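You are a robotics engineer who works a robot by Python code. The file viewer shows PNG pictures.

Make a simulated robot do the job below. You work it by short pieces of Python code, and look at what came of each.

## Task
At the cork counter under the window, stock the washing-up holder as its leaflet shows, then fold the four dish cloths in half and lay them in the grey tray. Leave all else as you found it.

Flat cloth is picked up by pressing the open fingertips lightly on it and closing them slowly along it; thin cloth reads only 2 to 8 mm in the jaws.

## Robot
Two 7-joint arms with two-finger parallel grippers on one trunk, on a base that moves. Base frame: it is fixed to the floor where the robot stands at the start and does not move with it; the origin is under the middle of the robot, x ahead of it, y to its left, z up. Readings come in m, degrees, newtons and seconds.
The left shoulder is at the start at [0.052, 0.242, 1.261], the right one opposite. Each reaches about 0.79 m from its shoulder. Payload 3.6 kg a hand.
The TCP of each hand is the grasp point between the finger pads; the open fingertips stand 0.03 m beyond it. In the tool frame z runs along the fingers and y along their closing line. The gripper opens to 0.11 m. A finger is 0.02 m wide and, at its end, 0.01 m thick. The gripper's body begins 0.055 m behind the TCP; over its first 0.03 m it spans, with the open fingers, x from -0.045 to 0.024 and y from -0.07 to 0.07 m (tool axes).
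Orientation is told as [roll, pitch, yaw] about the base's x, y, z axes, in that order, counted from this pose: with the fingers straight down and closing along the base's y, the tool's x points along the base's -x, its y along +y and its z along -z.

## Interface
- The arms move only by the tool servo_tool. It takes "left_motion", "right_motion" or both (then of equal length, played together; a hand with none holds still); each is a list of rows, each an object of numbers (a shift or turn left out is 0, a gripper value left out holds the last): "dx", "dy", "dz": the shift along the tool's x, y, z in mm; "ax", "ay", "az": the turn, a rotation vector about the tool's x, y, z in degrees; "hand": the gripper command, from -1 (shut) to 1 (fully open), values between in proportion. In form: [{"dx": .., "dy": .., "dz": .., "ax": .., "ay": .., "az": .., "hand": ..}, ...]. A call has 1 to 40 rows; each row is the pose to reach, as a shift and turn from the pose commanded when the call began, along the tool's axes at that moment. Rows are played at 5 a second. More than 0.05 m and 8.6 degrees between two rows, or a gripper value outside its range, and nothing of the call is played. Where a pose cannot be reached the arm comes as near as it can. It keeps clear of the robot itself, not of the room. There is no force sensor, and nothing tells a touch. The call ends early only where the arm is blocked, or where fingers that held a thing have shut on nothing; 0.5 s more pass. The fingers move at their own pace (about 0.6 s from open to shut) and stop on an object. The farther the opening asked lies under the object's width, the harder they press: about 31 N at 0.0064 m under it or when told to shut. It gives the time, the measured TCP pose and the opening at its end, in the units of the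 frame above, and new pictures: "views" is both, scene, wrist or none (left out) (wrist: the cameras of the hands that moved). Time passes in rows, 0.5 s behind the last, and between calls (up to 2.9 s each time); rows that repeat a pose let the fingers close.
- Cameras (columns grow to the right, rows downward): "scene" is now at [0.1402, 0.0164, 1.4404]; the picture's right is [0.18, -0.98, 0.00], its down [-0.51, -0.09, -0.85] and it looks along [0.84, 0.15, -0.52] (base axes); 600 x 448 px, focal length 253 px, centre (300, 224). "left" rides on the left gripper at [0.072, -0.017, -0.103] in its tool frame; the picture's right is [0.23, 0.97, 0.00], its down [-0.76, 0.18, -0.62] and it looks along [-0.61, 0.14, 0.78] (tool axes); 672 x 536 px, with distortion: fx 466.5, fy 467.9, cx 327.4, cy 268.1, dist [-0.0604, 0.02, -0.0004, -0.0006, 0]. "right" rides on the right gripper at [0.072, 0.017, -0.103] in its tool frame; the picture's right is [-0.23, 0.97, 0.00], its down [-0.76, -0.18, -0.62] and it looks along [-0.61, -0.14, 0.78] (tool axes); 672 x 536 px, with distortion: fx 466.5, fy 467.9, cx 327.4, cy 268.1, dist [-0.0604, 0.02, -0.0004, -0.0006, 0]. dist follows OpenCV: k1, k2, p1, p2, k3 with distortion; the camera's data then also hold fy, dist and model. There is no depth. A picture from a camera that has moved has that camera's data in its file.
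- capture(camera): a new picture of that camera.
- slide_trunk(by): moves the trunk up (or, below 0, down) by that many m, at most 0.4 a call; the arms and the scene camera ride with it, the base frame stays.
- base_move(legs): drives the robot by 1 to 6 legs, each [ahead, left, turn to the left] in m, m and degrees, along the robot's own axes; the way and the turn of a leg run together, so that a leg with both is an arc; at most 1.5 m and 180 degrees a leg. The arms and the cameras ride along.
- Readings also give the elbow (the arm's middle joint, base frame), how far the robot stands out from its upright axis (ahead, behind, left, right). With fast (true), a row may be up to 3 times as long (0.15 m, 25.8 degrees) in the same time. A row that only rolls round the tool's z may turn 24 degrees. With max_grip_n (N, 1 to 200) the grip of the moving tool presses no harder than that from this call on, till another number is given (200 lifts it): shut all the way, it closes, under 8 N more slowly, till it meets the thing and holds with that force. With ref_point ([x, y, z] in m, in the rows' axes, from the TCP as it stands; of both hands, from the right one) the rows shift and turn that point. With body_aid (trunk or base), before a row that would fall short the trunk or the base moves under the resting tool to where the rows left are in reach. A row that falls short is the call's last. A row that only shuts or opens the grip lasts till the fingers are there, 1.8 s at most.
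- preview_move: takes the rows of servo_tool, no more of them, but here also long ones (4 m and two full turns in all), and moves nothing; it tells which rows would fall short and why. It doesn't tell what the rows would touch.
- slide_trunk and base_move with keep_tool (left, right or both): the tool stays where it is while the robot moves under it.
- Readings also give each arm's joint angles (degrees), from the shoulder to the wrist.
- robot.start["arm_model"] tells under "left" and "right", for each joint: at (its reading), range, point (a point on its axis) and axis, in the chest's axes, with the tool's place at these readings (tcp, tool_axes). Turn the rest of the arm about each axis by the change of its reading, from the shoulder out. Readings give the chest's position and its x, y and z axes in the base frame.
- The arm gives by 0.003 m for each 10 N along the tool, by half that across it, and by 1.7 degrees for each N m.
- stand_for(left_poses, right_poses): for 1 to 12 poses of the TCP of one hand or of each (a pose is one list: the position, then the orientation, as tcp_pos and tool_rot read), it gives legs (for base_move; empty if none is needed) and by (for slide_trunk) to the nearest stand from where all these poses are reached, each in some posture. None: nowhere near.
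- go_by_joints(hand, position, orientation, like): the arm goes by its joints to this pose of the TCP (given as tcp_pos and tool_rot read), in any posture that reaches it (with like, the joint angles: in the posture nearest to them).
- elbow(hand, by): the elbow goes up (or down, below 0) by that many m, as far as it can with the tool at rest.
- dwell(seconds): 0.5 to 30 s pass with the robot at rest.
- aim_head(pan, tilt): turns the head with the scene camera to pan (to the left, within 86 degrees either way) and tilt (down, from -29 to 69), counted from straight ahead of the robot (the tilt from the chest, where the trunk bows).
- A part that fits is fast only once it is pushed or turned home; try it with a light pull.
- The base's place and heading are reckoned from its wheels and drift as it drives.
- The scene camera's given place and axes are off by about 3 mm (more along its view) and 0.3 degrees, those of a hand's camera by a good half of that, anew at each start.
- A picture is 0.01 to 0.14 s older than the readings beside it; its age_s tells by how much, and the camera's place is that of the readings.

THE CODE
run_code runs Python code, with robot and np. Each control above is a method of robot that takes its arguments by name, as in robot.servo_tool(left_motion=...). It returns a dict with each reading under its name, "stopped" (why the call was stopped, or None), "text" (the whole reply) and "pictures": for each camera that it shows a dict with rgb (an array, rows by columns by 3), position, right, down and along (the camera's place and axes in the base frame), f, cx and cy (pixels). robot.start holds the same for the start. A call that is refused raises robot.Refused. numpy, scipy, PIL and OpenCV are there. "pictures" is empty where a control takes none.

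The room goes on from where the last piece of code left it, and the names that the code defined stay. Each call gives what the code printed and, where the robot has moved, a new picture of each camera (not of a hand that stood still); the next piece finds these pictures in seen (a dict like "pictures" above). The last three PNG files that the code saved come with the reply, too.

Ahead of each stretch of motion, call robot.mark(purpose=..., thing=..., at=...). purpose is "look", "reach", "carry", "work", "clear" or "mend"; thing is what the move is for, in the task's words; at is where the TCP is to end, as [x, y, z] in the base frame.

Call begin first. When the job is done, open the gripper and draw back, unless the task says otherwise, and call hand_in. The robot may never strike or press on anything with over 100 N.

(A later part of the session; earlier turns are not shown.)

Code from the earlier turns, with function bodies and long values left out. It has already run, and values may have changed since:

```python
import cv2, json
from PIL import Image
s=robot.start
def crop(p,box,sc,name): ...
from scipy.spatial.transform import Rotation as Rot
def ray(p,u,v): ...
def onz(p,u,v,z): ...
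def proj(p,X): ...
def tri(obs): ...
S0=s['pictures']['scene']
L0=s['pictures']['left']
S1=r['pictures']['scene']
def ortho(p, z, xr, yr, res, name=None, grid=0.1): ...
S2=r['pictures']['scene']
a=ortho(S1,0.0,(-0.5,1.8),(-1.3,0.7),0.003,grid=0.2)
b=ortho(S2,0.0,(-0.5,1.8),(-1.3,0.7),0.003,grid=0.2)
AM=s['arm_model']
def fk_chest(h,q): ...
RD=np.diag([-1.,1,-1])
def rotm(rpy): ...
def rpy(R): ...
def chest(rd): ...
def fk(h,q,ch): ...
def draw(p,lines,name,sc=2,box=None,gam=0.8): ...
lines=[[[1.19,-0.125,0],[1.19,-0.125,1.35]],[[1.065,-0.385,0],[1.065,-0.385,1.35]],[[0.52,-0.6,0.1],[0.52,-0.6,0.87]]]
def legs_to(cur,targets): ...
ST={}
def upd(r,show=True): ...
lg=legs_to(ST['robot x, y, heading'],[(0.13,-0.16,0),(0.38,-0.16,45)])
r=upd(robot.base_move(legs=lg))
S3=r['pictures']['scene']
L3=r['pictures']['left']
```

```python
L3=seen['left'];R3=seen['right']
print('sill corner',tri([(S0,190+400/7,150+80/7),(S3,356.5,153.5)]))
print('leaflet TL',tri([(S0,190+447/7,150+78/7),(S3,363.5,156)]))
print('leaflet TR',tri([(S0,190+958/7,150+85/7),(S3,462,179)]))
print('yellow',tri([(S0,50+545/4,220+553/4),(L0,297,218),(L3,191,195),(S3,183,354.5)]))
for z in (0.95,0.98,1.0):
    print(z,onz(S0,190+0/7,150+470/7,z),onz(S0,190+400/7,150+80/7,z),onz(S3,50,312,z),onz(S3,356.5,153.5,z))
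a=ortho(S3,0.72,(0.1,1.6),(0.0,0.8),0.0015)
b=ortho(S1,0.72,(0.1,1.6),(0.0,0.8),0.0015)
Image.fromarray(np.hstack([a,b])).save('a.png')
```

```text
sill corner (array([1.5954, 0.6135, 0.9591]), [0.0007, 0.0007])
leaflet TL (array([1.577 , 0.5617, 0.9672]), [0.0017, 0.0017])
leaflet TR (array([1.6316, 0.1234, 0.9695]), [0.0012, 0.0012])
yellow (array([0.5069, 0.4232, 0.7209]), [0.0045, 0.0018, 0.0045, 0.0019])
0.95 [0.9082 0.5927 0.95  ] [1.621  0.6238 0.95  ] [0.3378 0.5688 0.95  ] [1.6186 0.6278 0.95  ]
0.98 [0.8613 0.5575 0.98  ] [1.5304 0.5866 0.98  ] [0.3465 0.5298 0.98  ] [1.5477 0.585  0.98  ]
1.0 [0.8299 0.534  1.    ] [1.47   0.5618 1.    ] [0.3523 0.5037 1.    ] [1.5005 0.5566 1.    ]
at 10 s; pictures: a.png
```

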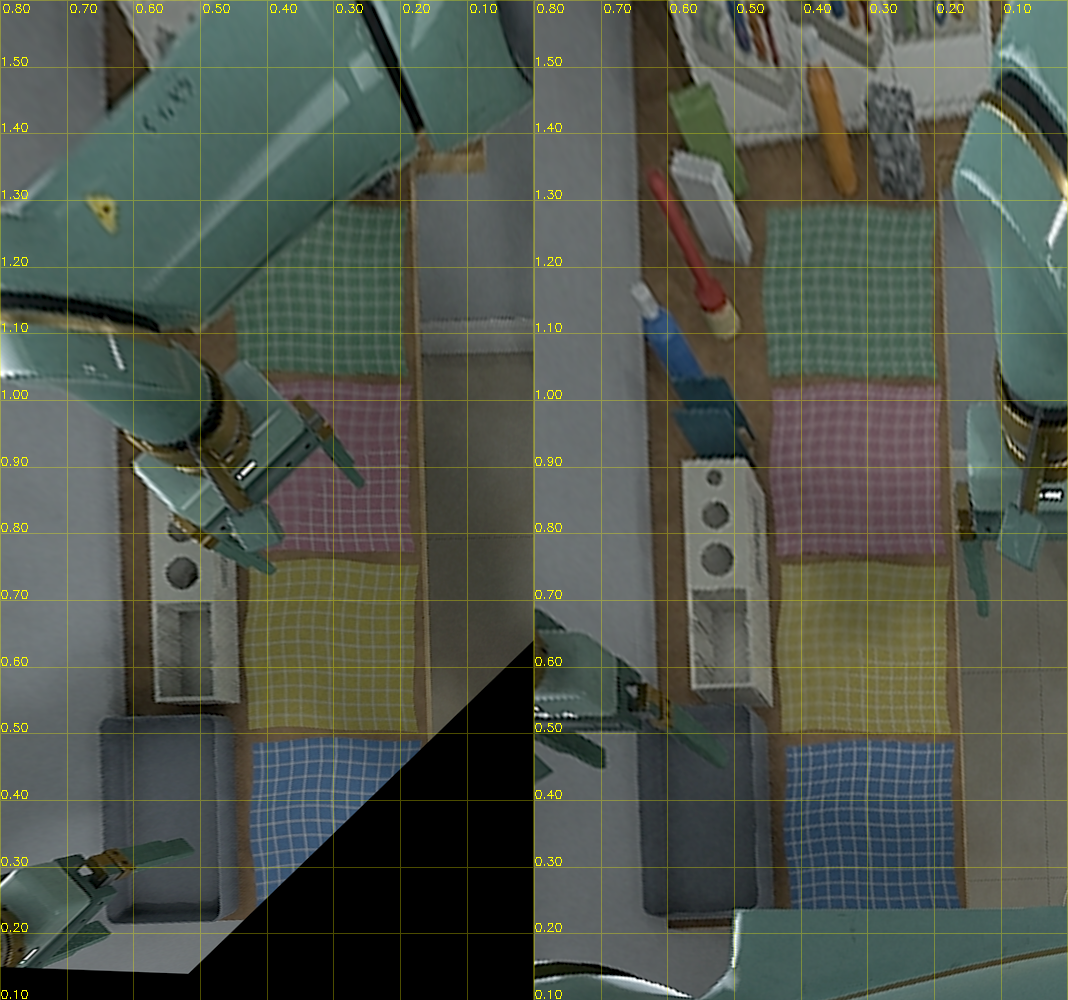

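```python
robot.mark(purpose='reach',thing='washing-up holder',at=[0.62,0.33,0.998])
lg=legs_to(ST['robot x, y, heading'],[(0.66,-0.14,92.5)]);print(lg)
r=upd(robot.base_move(legs=lg))
S4=r['pictures']['scene'];crop(S4,(0,0,600,448),2,'a.png')
```

```text
[[0.1219, -0.2624, 48.5]]
t 12.9 stopped None
   left_tcp_pos [0.2329, 0.1909, 0.9785]
   left_tool_rot [-0.1, -0.4, 91.9]
   left_grip_width 0.1102
   left_joint angles [-29.4, 108.5, 5.8, 119.9, 106.8, -65.9, 54.7]
   left_elbow [0.119, -0.0251, 1.328]
   right_tcp_pos [0.6153, 0.3359, 0.9984]
   right_tool_rot [-0.3, -0.1, 92.0]
   right_grip_width 0.1102
   right_joint angles [94.1, 3.4, -102.3, 76.5, -116.1, 93.1, -134.7]
   right_elbow [0.8789, 0.2338, 1.2492]
   trunk travel left (down, up) [-0.376, 0.388]
   robot x, y, heading [0.6604, -0.1384, 92.3]
   stands out [0.53, 0.31, 0.61, 0.3]
   chest position [0.6595, -0.1063, 1.2622]
   head pan, tilt [-0.1, 35.9]
at 13 s; pictures: scene, right, left, a.png
```

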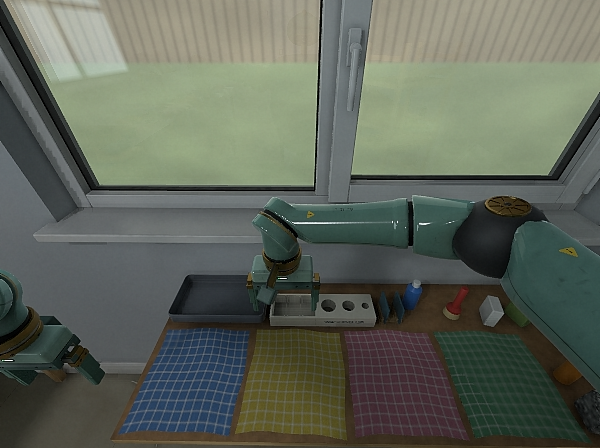

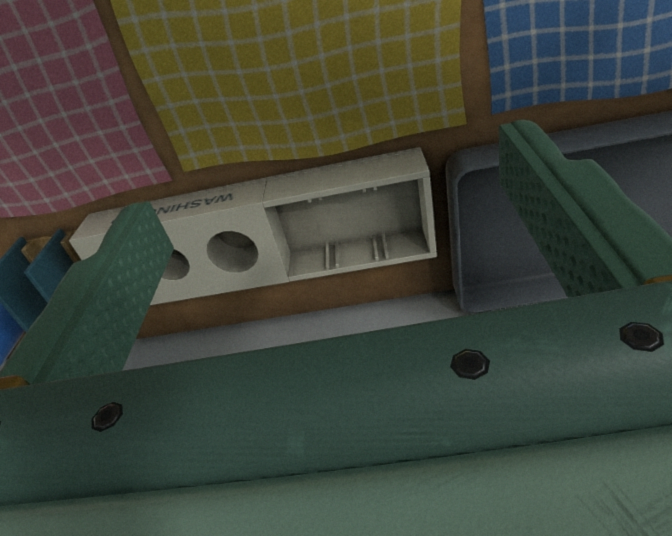

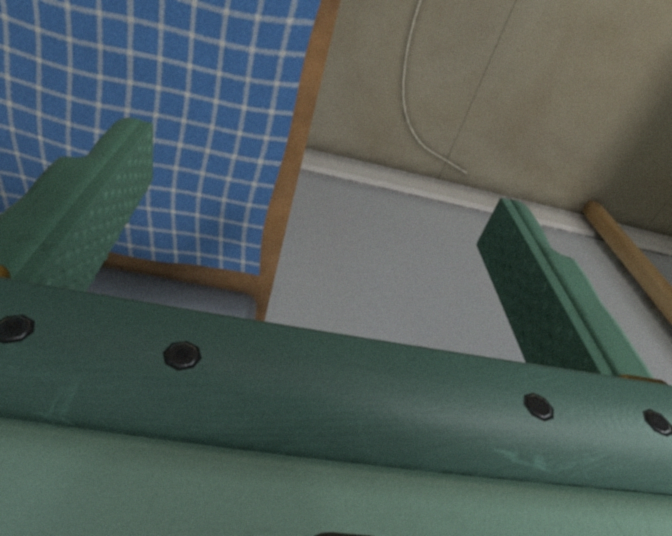

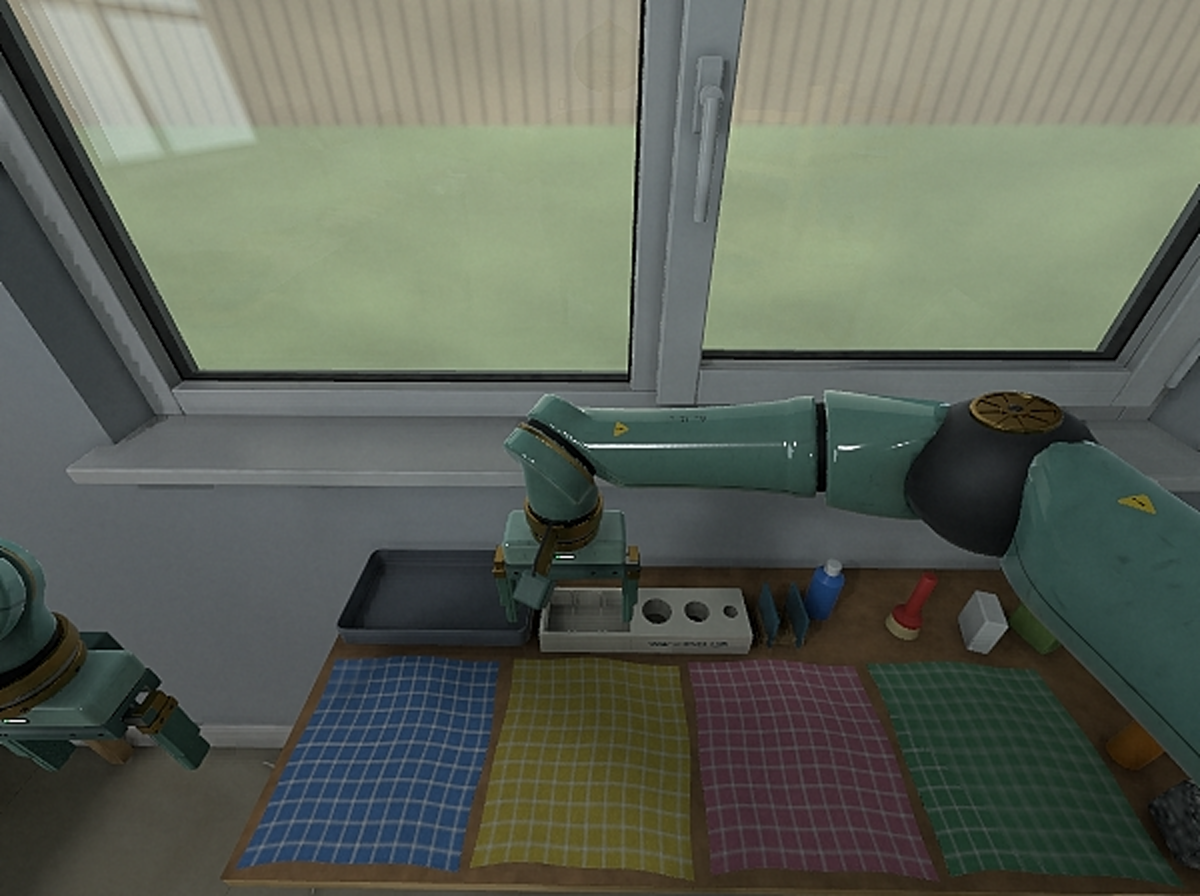

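```python
L4=seen['left'];R4=seen['right']
def avg(cam,n=6):
    ps=[robot.capture(camera=cam)['pictures'][cam] for i in range(n)]
    p=dict(ps[-1]);p['rgb']=np.mean([q['rgb'].astype(float) for q in ps],axis=0).round().astype(np.uint8);return p
def show(p,box,sc,name,gam=0.7,rot=False):
    im=p['rgb'];x0,y0,x1,y1=box
    im=cv2.resize(im[y0:y1,x0:x1],None,fx=sc,fy=sc,interpolation=cv2.INTER_CUBIC)
    im=np.clip(255*(im/255.)**gam,0,255).astype(np.uint8).copy()
    step=10 if (x1-x0)<=200 else (20 if (x1-x0)<=400 else 50)
    for u in range((x0//step+1)*step,x1,step):
        c=int((u-x0+0.5)*sc);cv2.line(im,(c,0),(c,6),(255,255,0),1);cv2.putText(im,str(u),(c-12,18),0,0.38,(255,255,0),1)
    for v in range((y0//step+1)*step,y1,step):
        c=int((v-y0+0.5)*sc);cv2.line(im,(0,c),(6,c),(255,255,0),1);cv2.putText(im,str(v),(8,c+4),0,0.38,(255,255,0),1)
    if name: Image.fromarray(im).save(name)
    return im
R4=avg('right');S4=avg('scene')
show(R4,(230,130,470,300),5,'a.png')
show(R4,(0,190,140,360),6,'b.png')
show(S4,(320,270,540,340),6,'c.png')
```

```text
at 13 s; pictures: a.png, b.png, c.png
```

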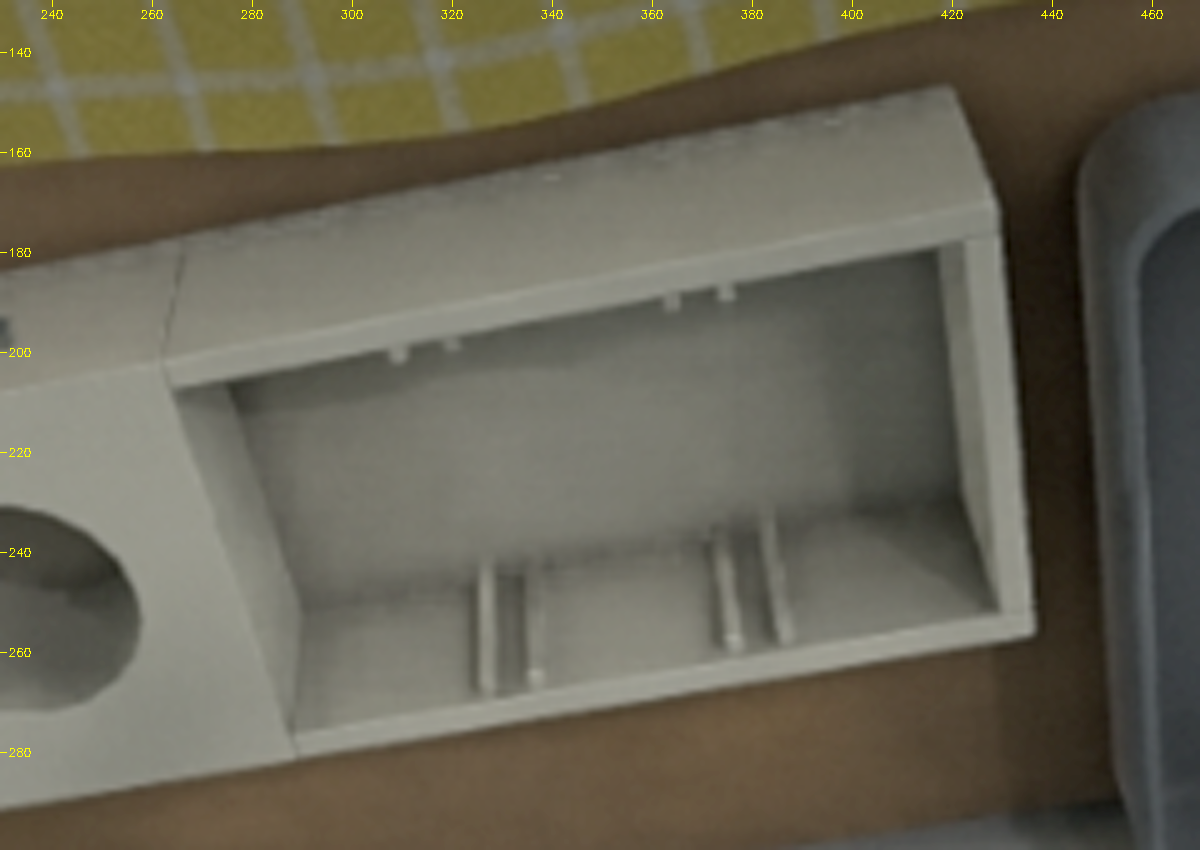

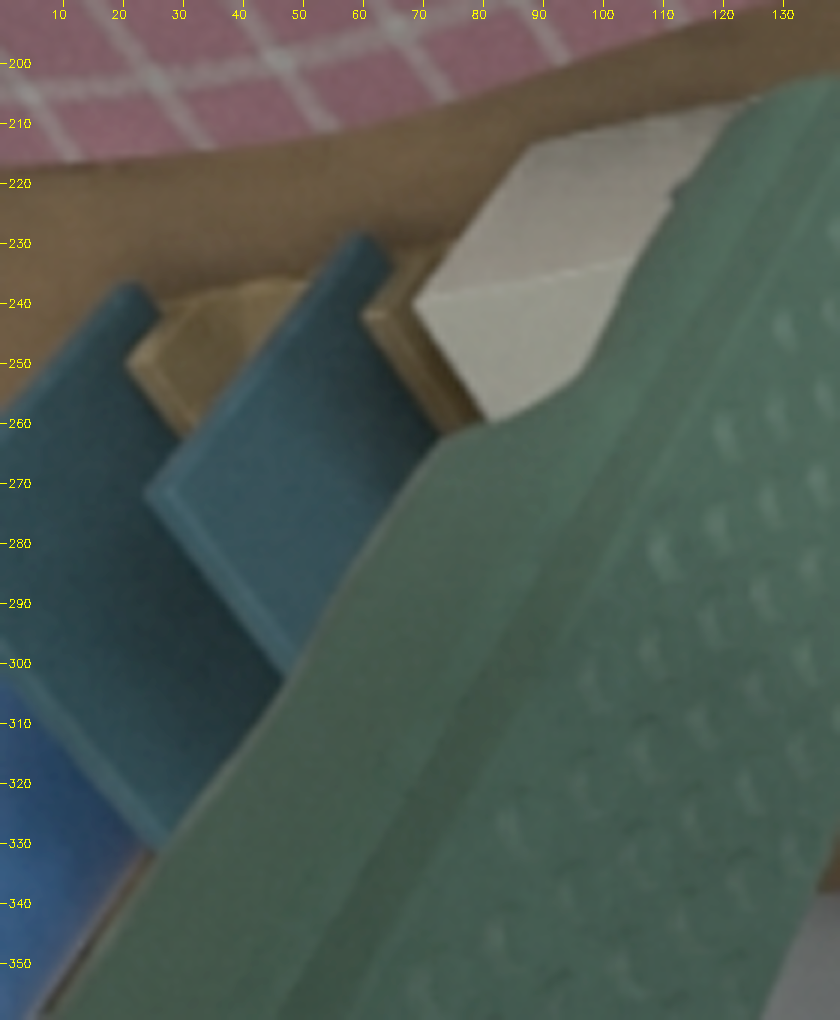

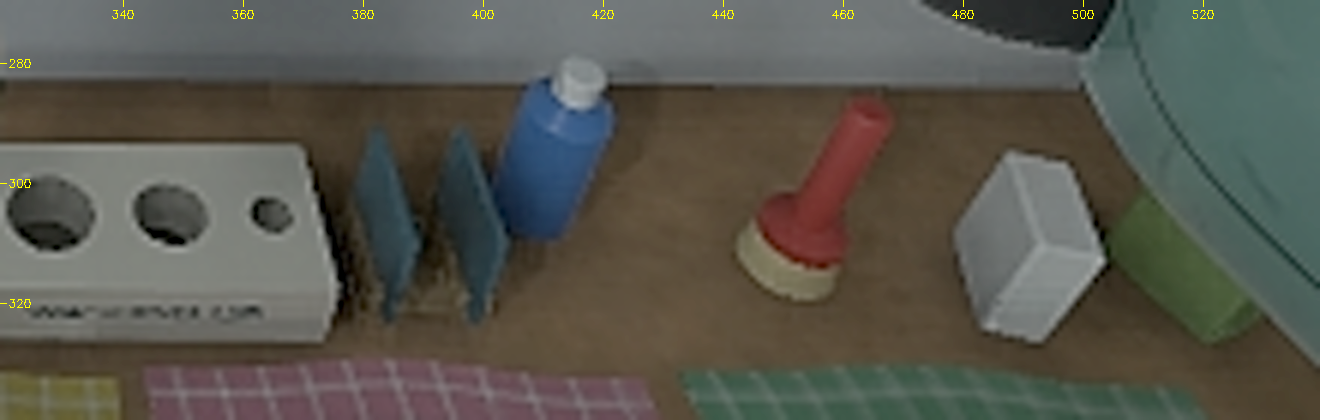

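```python
robot.mark(purpose='reach',thing='divider',at=[0.615,0.336,0.9])
r=upd(robot.slide_trunk(by=-0.1));print(r['chest axes'])
R5=avg('right');S5=avg('scene');L5=avg('left')
```

```text
t 14.7 stopped None
   left_tcp_pos [0.2324, 0.1898, 0.8797]
   left_tool_rot [-0.1, -0.3, 91.9]
   left_grip_width 0.1102
   left_joint angles [-16.0, 119.1, -11.4, 125.5, 104.5, -50.0, 51.8]
   left_elbow [0.138, 0.013, 1.2791]
   right_tcp_pos [0.615, 0.3351, 0.8992]
   right_tool_rot [-0.2, -0.2, 92.0]
   right_grip_width 0.1102
   right_joint angles [106.7, 3.0, -111.9, 84.6, -104.4, 82.4, -124.9]
   right_elbow [0.8771, 0.2621, 1.1859]
   trunk travel left (down, up) [-0.276, 0.488]
   robot x, y, heading [0.6603, -0.1386, 92.3]
   stands out [0.53, 0.31, 0.59, 0.31]
   chest position [0.6581, -0.0778, 1.1624]
   head pan, tilt [-0.1, 35.9]
[[-0.0353, 0.9848, -0.1698], [-0.9994, -0.0359, -0.0002], [-0.0063, 0.1697, 0.9855]]
at 15 s; pictures: scene, right, left
```

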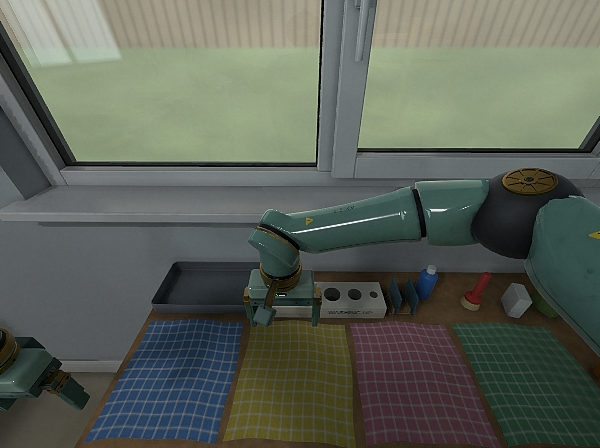

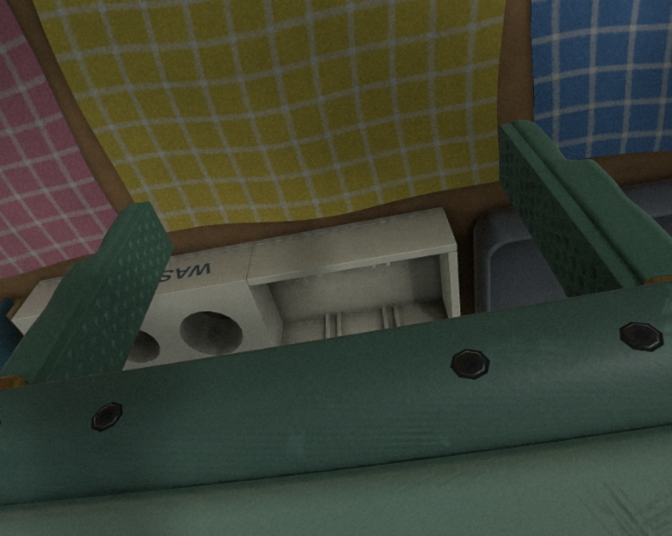

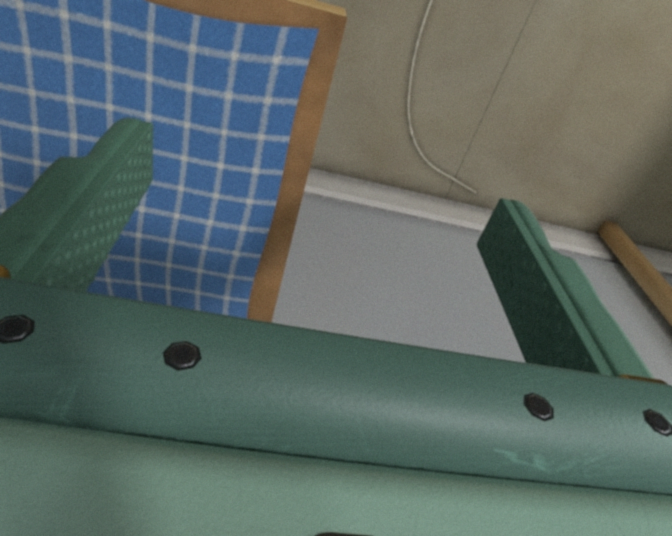

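```python
show(R5,(230,190,480,360),5,'a.png')
show(R5,(0,250,260,390),5,'b.png')
show(S5,(310,255,560,335),5,'c.png')
```

```text
at 15 s; pictures: a.png, b.png, c.png
```

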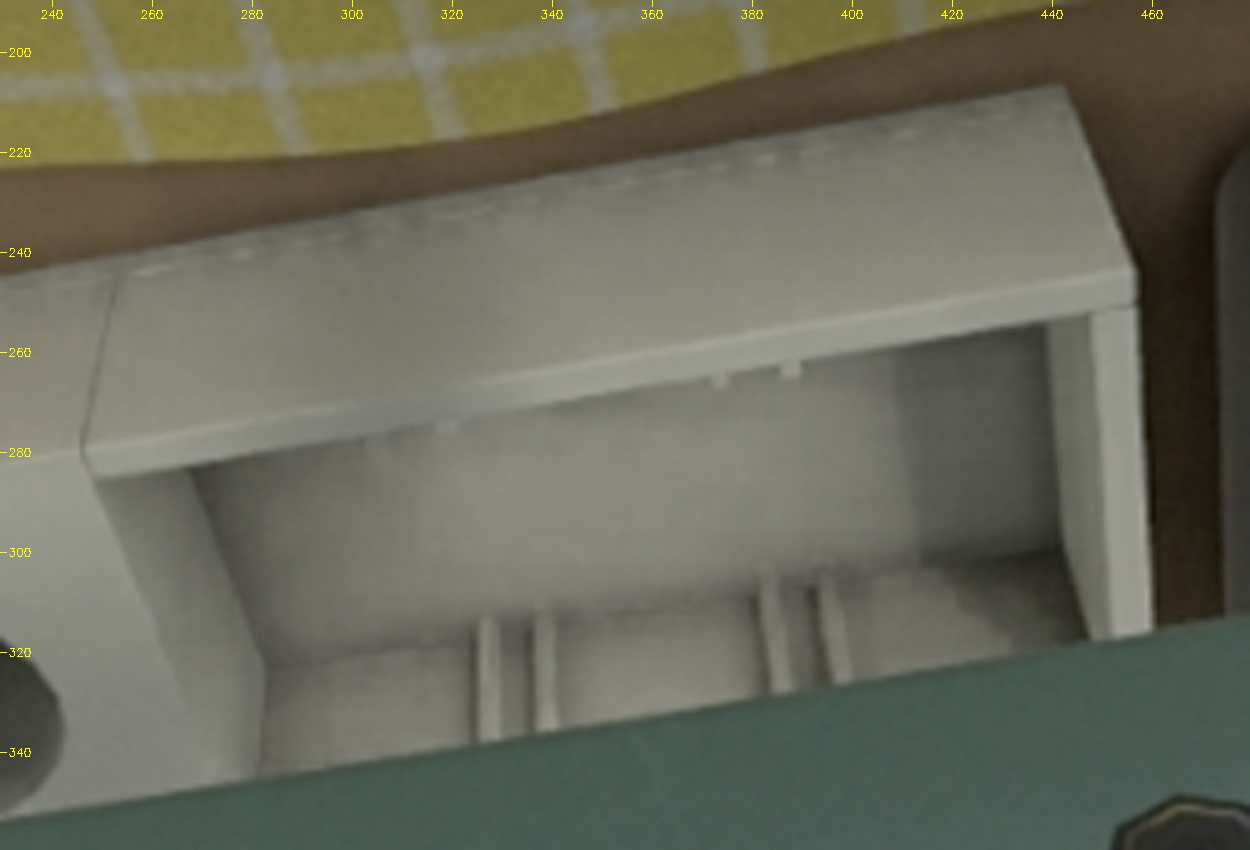

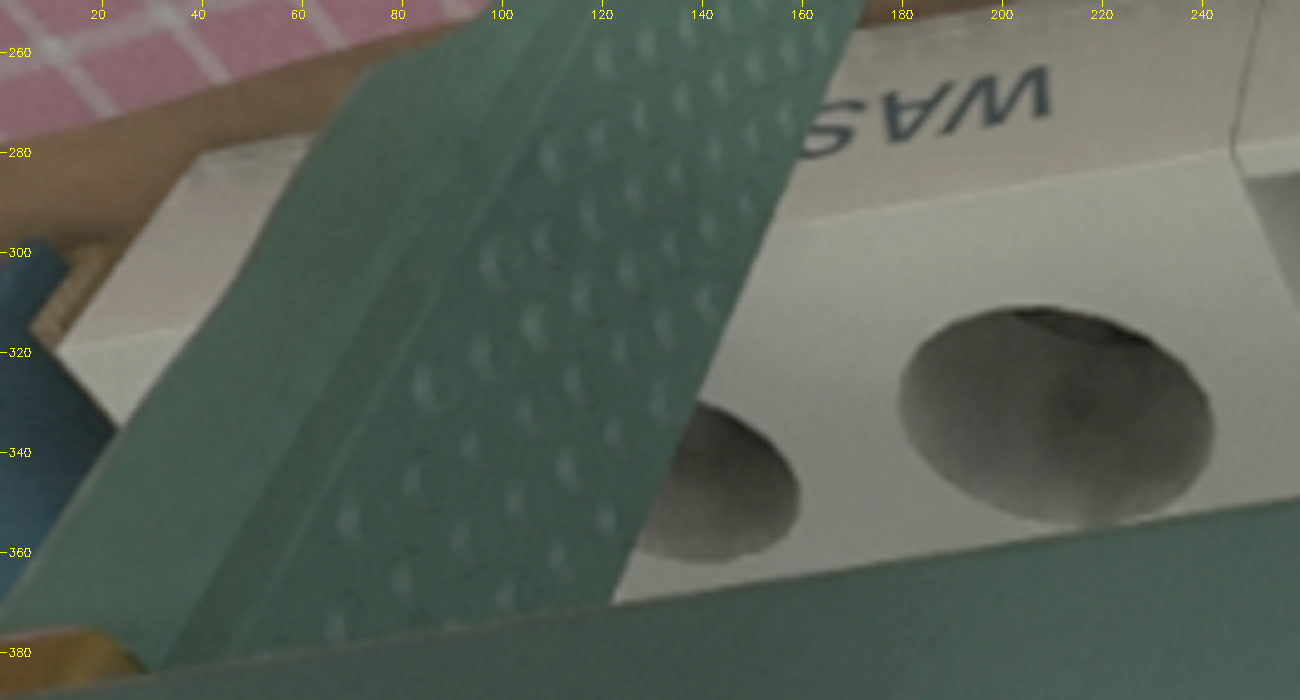

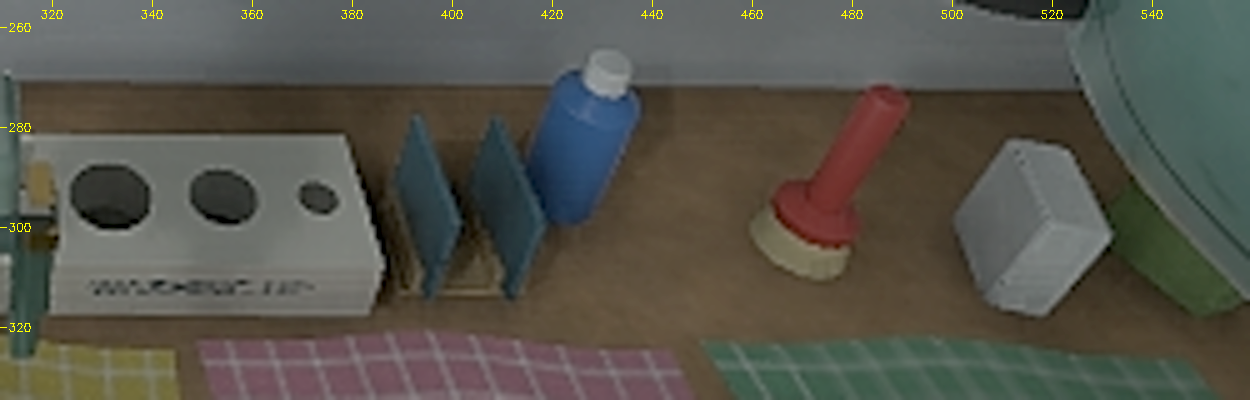

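```python
def cp(p,x0,y0,sc): return lambda c,r_: (p,x0+(c+0.5)/sc-0.5,y0+(r_+0.5)/sc-0.5)
a4=cp(R4,230,130,5);b4=cp(R4,0,190,6);a5=cp(R5,230,190,5);b5=cp(R5,0,250,5);s4=cp(S4,320,270,6);s5=cp(S5,310,255,5)
for n,o in [('FLb',[a4(950,86),a5(1062,85)]),('FLt',[a4(998,203),a5(1137,268)]),('iFL',[a4(963,240),a5(1090,313)]),('iFR',[a4(174,388),a5(97,479)]),
  ('seam',[a4(163,362),a5(83,447)]),('r2',[a4(451,345),a5(447,427)]),('r3',[a4(671,302),a5(720,381)]),('r4',[a4(725,293),a5(790,370)]),
  ('FRt',[b4(413,303),b5(53,346)]),('FRb',[b4(533,145),b5(200,154)]),('FRt s',[b4(413,303),b5(53,346),s4(338,290),s5(385,268)]),('FRb s',[b4(533,145),b5(200,154),s4(327,341),s5(372,315)])]:
    print(n,tri(o))
robot.mark(purpose='look',thing='leaflet',at=[0.615,0.336,0.9])
r=upd(robot.aim_head(pan=-40,tilt=20),False)
S6=avg('scene')
```

```text
FLb (array([0.5552, 0.4441, 0.7225]), [0.0008, 0.0008])
FLt (array([0.5541, 0.4445, 0.7661]), [0.0009, 0.0009])
iFL (array([0.5604, 0.4492, 0.7675]), [0.0007, 0.0007])
iFR (array([0.6928, 0.4537, 0.7647]), [0.0005, 0.0005])
seam (array([0.694 , 0.4498, 0.7622]), [0.0005, 0.0005])
r2 (array([0.6453, 0.4561, 0.762 ]), [0.0009, 0.0009])
r3 (array([0.608 , 0.4535, 0.7643]), [0.0007, 0.0007])
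r4 (array([0.5989, 0.4535, 0.7643]), [0.0009, 0.0009])
FRt (array([0.8775, 0.4518, 0.7644]), [0.0001, 0.0001])
FRb (array([0.8773, 0.4523, 0.7198]), [0.0002, 0.0002])
FRt s (array([0.8615, 0.4414, 0.7803]), [0.0023, 0.0021, 0.0013, 0.0009])
FRb s (array([0.8642, 0.4437, 0.7351]), [0.0018, 0.0017, 0.0005, 0.0004])
at 16 s; pictures: scene
```

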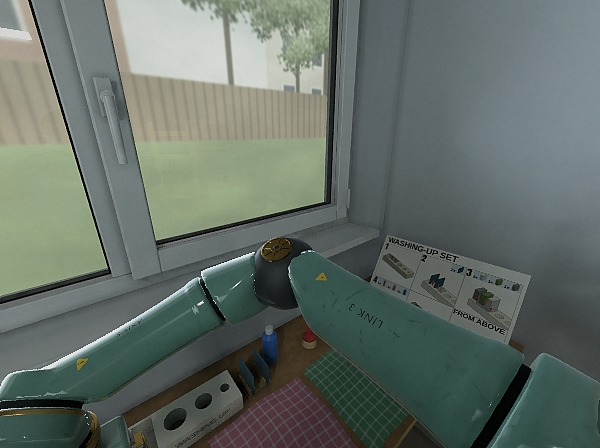

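```python
show(S6,(360,225,540,350),7,'a.png',gam=0.8)
show(S1,(370,0,500,75),9,'b.png',gam=0.8)
```

```text
at 16 s; pictures: a.png, b.png
```

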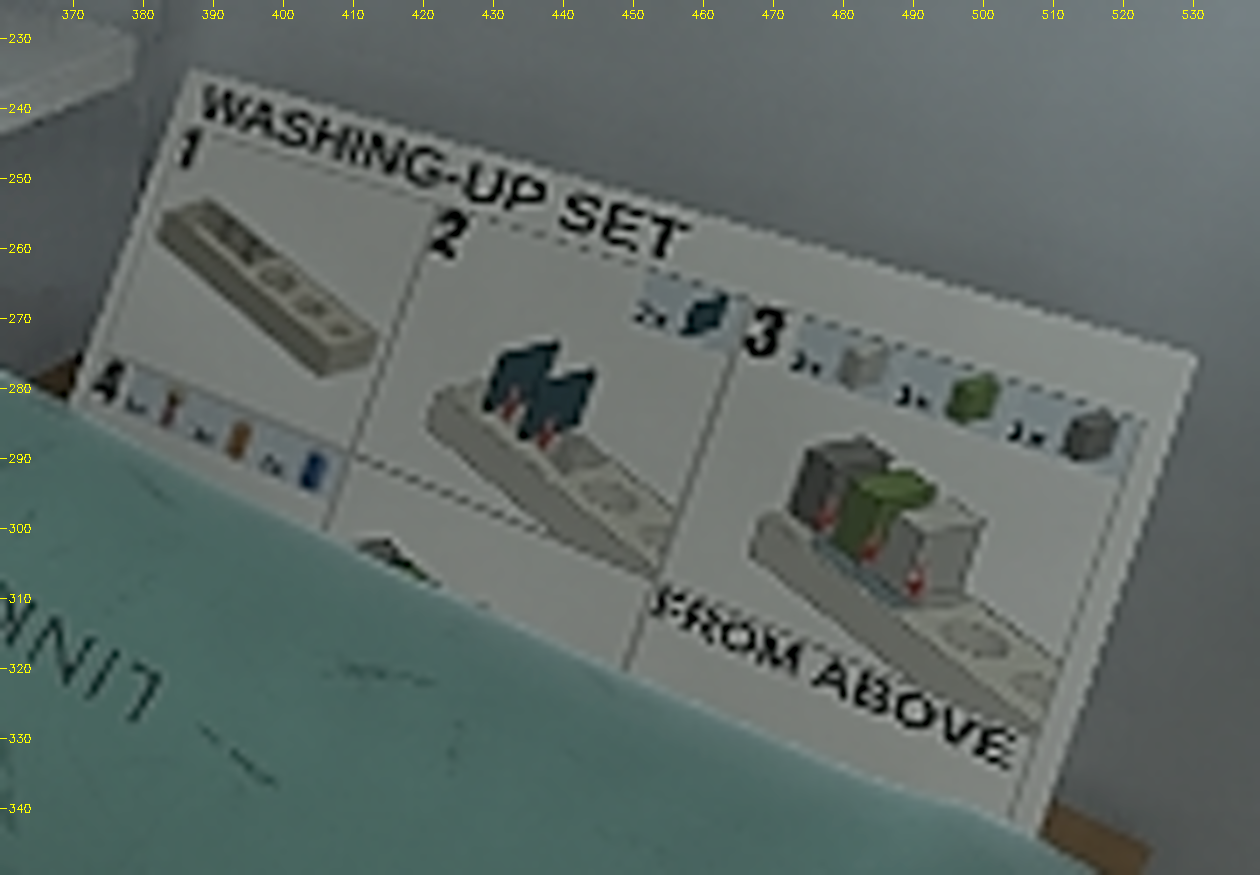

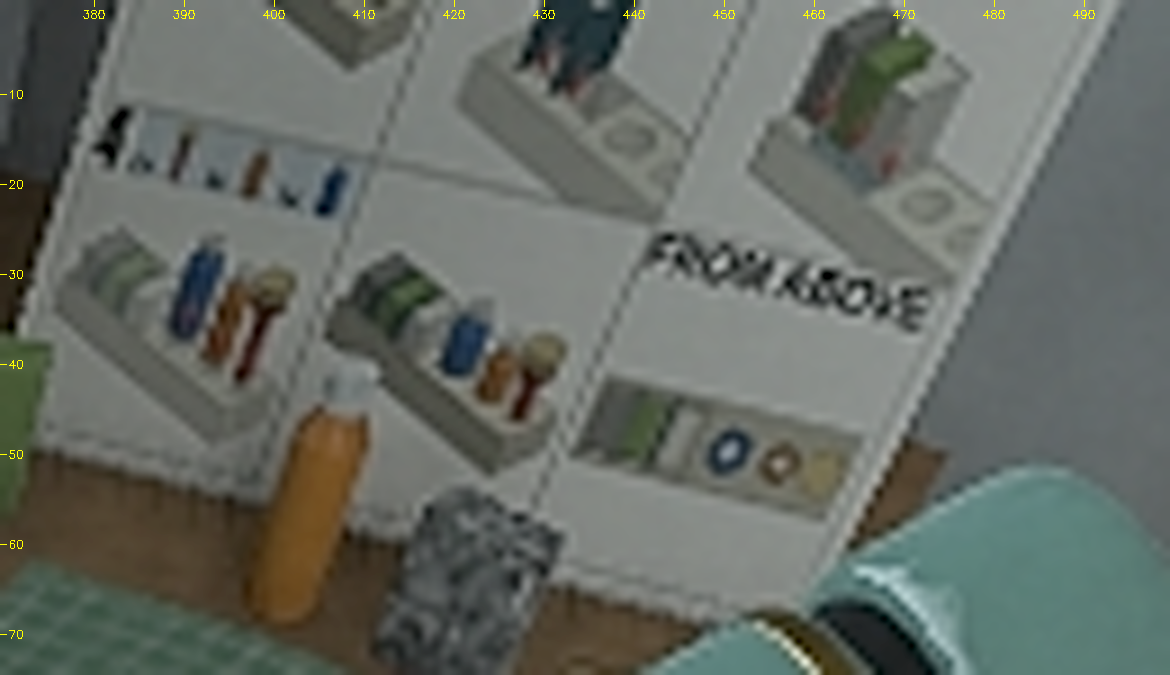

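```python
from scipy.spatial.transform import Slerp
from scipy.optimize import least_squares
print('scene FRb',onz(*s4(327,341),0.721),onz(*s5(372,315),0.721))
print('div1 front bottom R4',onz(*b4(362,232),0.723),'div2',onz(*b4(130,283),0.723))
print('div1 front bottom S',onz(*s5(430,298),0.723),'div2',onz(*s5(511,301),0.723))
def on_vert(p,u,v,xy):
    o,d=ray(p,u,v);t=((np.array(xy)-o[:2])@d[:2])/(d[:2]@d[:2]);return o+t*d
d1=onz(*b4(362,232),0.723)
print('div1 top front',on_vert(*b4(155,490),d1[:2]))
d1s=onz(*s5(430,298),0.723);t=on_vert(*s5(460,225),d1s[:2]);print(t,onz(*s5(418,116),t[2]))
d2s=onz(*s5(511,301),0.723);t=on_vert(*s5(545,227),d2s[:2]);print(t,onz(*s5(496,119),t[2]))
def ik_step(h,q,ch,pt,Rt,iters=30):
    q=np.array(q,float);rg=np.array(AM[h]['range'])
    for it in range(iters):
        p,R,pts,axs=fk(h,q,ch)
        e=np.r_[pt-p,0.3*Rot.from_matrix(Rt@R.T).as_rotvec()]
        if np.linalg.norm(e)<2e-4: break
        J=np.vstack([np.cross(axs,p-pts).T,0.3*axs.T])
        m=np.minimum(q-rg[:,0],rg[:,1]-q);w=np.clip(m/25,0.02,1)
        dq=w*(J.T@np.linalg.solve((J*w)@J.T+1e-4*np.eye(6),e))
        dq=np.degrees(dq);dq*=min(1,10/np.abs(dq).max())
        q=np.clip(q+dq,rg[:,0],rg[:,1])
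    return q,np.linalg.norm(e),pts
def pose(h): return np.array(ST[h+'_tcp_pos']),rotm(ST[h+'_tool_rot'])
def ori(yaw,tilt=0,roll=0):
    # closing axis horizontal at yaw+90; fingers lean toward direction yaw by tilt
    return Rot.from_euler('z',yaw,degrees=True).as_matrix()@Rot.from_euler('x',roll,degrees=True).as_matrix()@Rot.from_euler('y',-tilt,degrees=True).as_matrix()@RD
def G(w): return float(np.clip(w/0.11*2-1,-1,1))
CMD={};GR={'left':1.0,'right':1.0}
def dense(start,wps):
    # wps: list of dict(p,R,g,v,blend); returns fine samples with time
    P=[start[0]];Rs=[start[1]];Gs=[start[2]];T=[0.]
    for w in wps:
        p=np.array(w.get('p',P[-1]),float);R=w.get('R',Rs[-1]);g=w.get('g',Gs[-1])
        ang=np.degrees(Rot.from_matrix(R@Rs[-1].T).magnitude())
        dt=max(np.linalg.norm(p-P[-1])/w.get('v',0.2),ang/w.get('w',38),w.get('t',0.05))
        P.append(p);Rs.append(R);Gs.append(g);T.append(T[-1]+dt)
    return np.array(T),np.array(P),Rot.from_matrix(np.array(Rs)),np.array(Gs)
def traj(h,wps,sm=0.3,n=None,start=None):
    st=start or (CMD[h] if h in CMD else pose(h))
    T,P,Rs,Gs=dense((st[0],st[1],GR[h]),wps)
    tot=T[-1]+sm
    N=n or max(1,int(np.ceil(tot/0.2-1e-6)))
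    sl=Slerp(T,Rs);out=[]
    for i in range(1,N+1):
        t=tot*i/N
        ts=np.clip(t-np.linspace(0,sm,13),0,T[-1])
        p=np.array([np.interp(ts,T,P[:,k]).mean() for k in range(3)])
        out.append((p,sl(ts).mean().as_matrix(),float(np.interp(ts,T,Gs).mean())))
    return st,out
def rows_of(st,tr):
    rows=[]
    for p,R,g in tr:
        d=st[1].T@(p-st[0])*1000;a=np.degrees(Rot.from_matrix(st[1].T@R).as_rotvec())
        rows.append(dict(dx=float(d[0]),dy=float(d[1]),dz=float(d[2]),ax=float(a[0]),ay=float(a[1]),az=float(a[2]),hand=float(np.clip(g,-1,1))))
    return rows
def sim(h,tr,q=None,ch=None,every=3):
    q=q if q is not None else ST[h+'_joint angles'];ch=ch or chest(ST)
    for i,(p,R,g) in enumerate(tr):
        q,e,pts=ik_step(h,q,ch,p,R)
        if i%every==0 or i==len(tr)-1 or e>0.002: print(i,'p',p.round(3),'q',q.round(0),'err %.3f'%e,'elb',pts[3].round(2),'wr',pts[5].round(2))
    return q
def plan(left=None,right=None,sm=0.3):
    d={h:w for h,w in(('left',left),('right',right)) if w}
    n=max(len(traj(h,w,sm)[1]) for h,w in d.items())
    return {h:traj(h,w,sm,n) for h,w in d.items()}
def pv(left=None,right=None,sm=0.3,simu=True):
    pl=plan(left,right,sm)
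    for h,(st,tr) in pl.items():
        print(h,len(tr),'rows')
        if simu: sim(h,tr)
    print(robot.preview_move(**{h+'_motion':rows_of(st,tr)[:40] for h,(st,tr) in pl.items()})['text'])
def play(pl,verbose=True,**kw):
    r=robot.servo_tool(**{h+'_motion':rows_of(st,tr) for h,(st,tr) in pl.items()},**kw)
    upd(r,False)
    for h,(st,tr) in pl.items():
        GR[h]=tr[-1][2];CMD[h]=(tr[-1][0],tr[-1][1])
        p,R=pose(h)
        if verbose: print(h,'tcp',p,'err mm',((p-tr[-1][0])*1000).round(1),'rot err',np.degrees(Rot.from_matrix(R@tr[-1][1].T).as_rotvec()).round(1),'grip',r[h+'_grip_width'],'\n    q',r[h+'_joint angles'],'elbow',r[h+'_elbow'])
        if r['stopped']: CMD.pop(h,None)
    if verbose: print('t',r['time'],'chest',r['chest position'],'stands',r['stands out'])
    if r['stopped']: print('STOPPED:',r['stopped'],'\n',r['text'])
    return r
def go(left=None,right=None,sm=0.3,**kw): return play(plan(left,right,sm),**kw)
def chest_at(x,y,hd,by):
    f=0.032-0.285*by;pit=5.09-46.9*by
    C=Rot.from_euler('ZY',[hd,pit],degrees=True).as_matrix()
    return np.array([x+f*np.cos(np.radians(hd)),y+f*np.sin(np.radians(hd)),1.262+by]),C
ch=chest_at(0.70,-0.12,92,-0.2)
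st,tr=traj('right',[dict(p=[0.655,0.355,0.9]),dict(p=[0.90,0.46,0.86],R=ori(92,20)),dict(p=[0.90,0.485,0.79]),dict(p=[0.90,0.485,0.84]),dict(p=[0.6,0.485,0.84]),dict(p=[0.6,0.485,0.79]),dict(p=[0.6,0.45,0.86]),dict(p=[1.31,0.45,0.88]),dict(p=[1.31,0.5,0.79])])
q=sim('right',tr,ch=ch)
```

```text
scene FRb [0.8682 0.4532 0.721 ] [0.8687 0.4535 0.721 ]
div1 front bottom R4 [0.9123 0.4602 0.723 ] div2 [0.9578 0.4617 0.723 ]
div1 front bottom S [0.9023 0.4638 0.723 ] div2 [0.9462 0.4635 0.723 ]
div1 top front [0.9125 0.46   0.7909]
[0.9035 0.4632 0.7872] [0.9014 0.5377 0.7872]
[0.9469 0.463  0.7877] [0.9446 0.5365 0.7877]
0 p [0.627 0.341 0.899] q [ 122.    1. -104.   90. -100.   92. -123.] err 0.000 elb [0.91 0.3  1.14] wr [0.63 0.34 1.09]
3 p [0.731 0.388 0.888] q [ 123.   19. -109.  102. -106.   87. -126.] err 0.000 elb [1.   0.29 1.15] wr [0.73 0.37 1.08]
6 p [0.839 0.434 0.87 ] q [ 124.   35. -116.  108. -116.   79. -130.] err 0.000 elb [1.09 0.26 1.14] wr [0.84 0.38 1.05]
9 p [0.9   0.477 0.813] q [ 117.   41. -120.  102. -123.   68. -132.] err 0.000 elb [1.12 0.25 1.1 ] wr [0.9  0.41 0.99]
12 p [0.854 0.485 0.84 ] q [ 119.   34. -117.   99. -120.   72. -131.] err 0.000 elb [1.08 0.27 1.11] wr [0.86 0.42 1.02]
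15 p [0.736 0.485 0.84 ] q [ 116.   16. -114.   89. -119.   76. -125.] err 0.000 elb [0.99 0.3  1.11] wr [0.74 0.42 1.02]
18 p [0.619 0.485 0.838] q [ 113.   -5. -111.   68. -116.   79. -127.] err 0.000 elb [0.87 0.3  1.09] wr [0.62 0.42 1.02]
21 p [0.6   0.462 0.836] q [ 113.   -7. -111.   70. -117.   80. -123.] err 0.000 elb [0.86 0.3  1.09] wr [0.6  0.4  1.01]
24 p [0.692 0.45  0.863] q [ 119.   10. -112.   92. -119.   80. -119.] err 0.000 elb [0.96 0.3  1.13] wr [0.69 0.38 1.04]
27 p [0.81  0.45  0.866] q [ 123.   30. -116.  106. -121.   76. -124.] err 0.000 elb [1.06 0.27 1.14] wr [0.81 0.39 1.04]
30 p [0.929 0.45  0.869] q [ 127.   49. -121.  111. -120.   73. -137.] err 0.000 elb [1.15 0.21 1.13] wr [0.93 0.39 1.05]
33 p [1.048 0.45  0.873] q [ 132.   65. -126.  107. -116.   72. -158.] err 0.000 elb [1.21 0.15 1.11] wr [1.05 0.39 1.05]
36 p [1.166 0.45  0.876] q [ 149.   70. -147.   95. -102.   65. -172.] err 0.036 elb [1.22 0.11 1.12] wr [1.16 0.38 1.06]
37 p [1.206 0.45  0.877] q [ 150.   72. -147.   90. -100.   65. -172.] err 0.076 elb [1.23 0.1  1.12] wr [1.2  0.38 1.06]
38 p [1.245 0.45  0.878] q [ 149.   74. -147.   84.  -97.   66. -172.] err 0.116 elb [1.23 0.1  1.11] wr [1.23 0.38 1.06]
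39 p [1.284 0.45  0.879] q [ 148.   74. -147.   77.  -94.   66. -172.] err 0.156 elb [1.23 0.1  1.11] wr [1.27 0.38 1.06]
40 p [1.307 0.458 0.865] q [ 142.   73. -145.   71.  -90.   63. -172.] err 0.177 elb [1.23 0.11 1.1 ] wr [1.29 0.38 1.04]
41 p [1.31  0.476 0.833] q [ 125.   71. -130.   66.  -90.   60. -172.] err 0.181 elb [1.22 0.13 1.08] wr [1.29 0.4  1.01]
42 p [1.31  0.493 0.802] q [ 111.   68. -119.   60.  -90.   58. -172.] err 0.186 elb [1.21 0.14 1.06] wr [1.29 0.41 0.98]
43 p [1.31 0.5  0.79] q [ 107.   67. -115.   58.  -90.   57. -172.] err 0.188 elb [1.21 0.15 1.05] wr [1.29 0.42 0.97]
at 16 s; pictures: none, as the robot has not moved
```

```python
zt=0.765
for n,a in [('FLt',a4(998,203)),('BLt',a4(1036,633)),('iFL',a4(963,240)),('iBL',a4(1000,612)),('iFR',a4(174,388)),('iBR',a4(296,737)),('FRt',b4(413,303)),
   ('f1',a4(398,355)),('f2',a4(451,345)),('f3',a4(671,302)),('f4',a4(725,293)),('b1',a4(487,690)),('b2',a4(535,680)),('b3',a4(733,640)),('b4',a4(784,632))]:
    print(n,onz(*a,zt))
robot.mark(purpose='reach',thing='divider',at=[0.911,0.497,0.80])
r=upd(robot.aim_head(pan=-12,tilt=36),False)
lg=legs_to(ST['robot x, y, heading'],[(0.70,-0.12,92.3)]);print(lg)
r=upd(robot.base_move(legs=lg),False)
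r=upd(robot.slide_trunk(by=-0.1,keep_tool='both'))
CMD.clear()
w=[dict(p=[0.86,0.44,0.885],R=ori(92,20),g=G(0.04)),dict(p=[0.911,0.478,0.855],g=G(0.034),v=0.15)]
pv(right=w)
```

```text
FLt [0.5548 0.4453 0.765 ]
BLt [0.5533 0.5332 0.765 ]
iFL [0.5608 0.4508 0.765 ]
iBL [0.5595 0.5271 0.765 ]
iFR [0.6932 0.4533 0.765 ]
iBR [0.6917 0.5313 0.765 ]
FRt [0.877  0.4515 0.765 ]
f1 [0.6548 0.4543 0.765 ]
f2 [0.6457 0.4541 0.765 ]
f3 [0.6087 0.4531 0.765 ]
f4 [0.5998 0.4532 0.765 ]
b1 [0.6541 0.5271 0.765 ]
b2 [0.645  0.5265 0.765 ]
b3 [0.6078 0.5242 0.765 ]
b4 [0.5985 0.5242 0.765 ]
[[0.0169, -0.0405, 0.0]]
t 21.1 stopped None
   left_tcp_pos [0.2729, 0.2098, 0.8785]
   left_tool_rot [0.0, -0.2, 91.8]
   left_grip_width 0.1102
   left_joint angles [18.8, 131.8, -27.4, 135.0, 124.9, -54.5, 39.6]
   left_elbow [0.2129, -0.0018, 1.2579]
   right_tcp_pos [0.6551, 0.354, 0.8984]
   right_tool_rot [-0.2, -0.1, 91.9]
   right_grip_width 0.1102
   right_joint angles [123.6, 6.6, -104.3, 95.3, -100.9, 91.8, -122.6]
   right_elbow [0.9351, 0.308, 1.1469]
   trunk travel left (down, up) [-0.176, 0.587]
   robot x, y, heading [0.7029, -0.1177, 91.9]
   stands out [0.53, 0.32, 0.56, 0.31]
   chest position [0.6969, -0.0196, 1.065]
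   head pan, tilt [-12.0, 35.9]
right 10 rows
0 p [0.667 0.359 0.898] q [ 124.    8. -105.   97. -102.   91. -122.] err 0.000 elb [0.95 0.31 1.15] wr [0.67 0.35 1.09]
3 p [0.766 0.401 0.891] q [ 127.   25. -111.  109. -111.   85. -123.] err 0.000 elb [1.04 0.29 1.15] wr [0.77 0.36 1.08]
6 p [0.865 0.444 0.881] q [ 128.   41. -117.  113. -121.   77. -128.] err 0.000 elb [1.11 0.25 1.14] wr [0.87 0.38 1.06]
9 p [0.911 0.478 0.855] q [ 125.   45. -120.  106. -120.   72. -136.] err 0.000 elb [1.13 0.25 1.12] wr [0.91 0.41 1.03]
every row is in reach
at 21 s; pictures: scene, right, left
```

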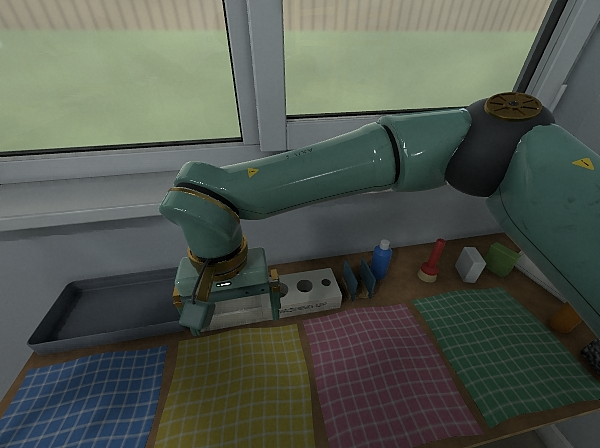

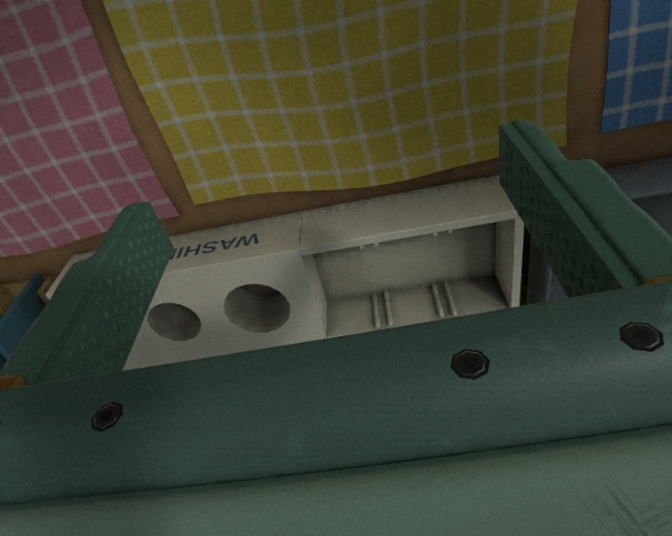

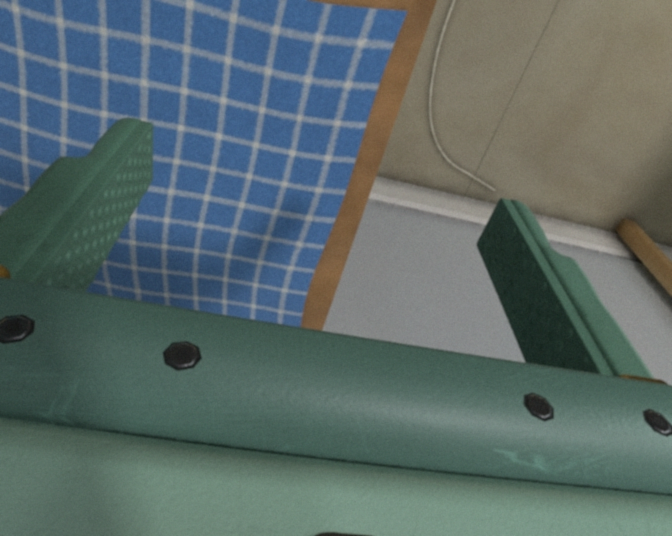

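```python
R7=avg('right');S7=avg('scene');L7=avg('left')
r=go(right=w)
R8=avg('right');S8=avg('scene')
show(R8,(100,60,600,400),2.4,'a.png')
show(S8,(300,200,600,400),4,'b.png')
```

```text
right tcp [0.9118 0.478  0.8549] err mm [ 0.8  0.  -0.1] rot err [-0.2  0.2 -0. ] grip 0.034 
    q [124.7, 45.1, -119.4, 106.2, -120.1, 72.0, -136.0] elbow [1.133, 0.2451, 1.122]
t 23.5 chest [0.6971, -0.0199, 1.065] stands [0.61, 0.32, 0.56, 0.52]
at 23 s; pictures: scene, right, a.png, b.png
```

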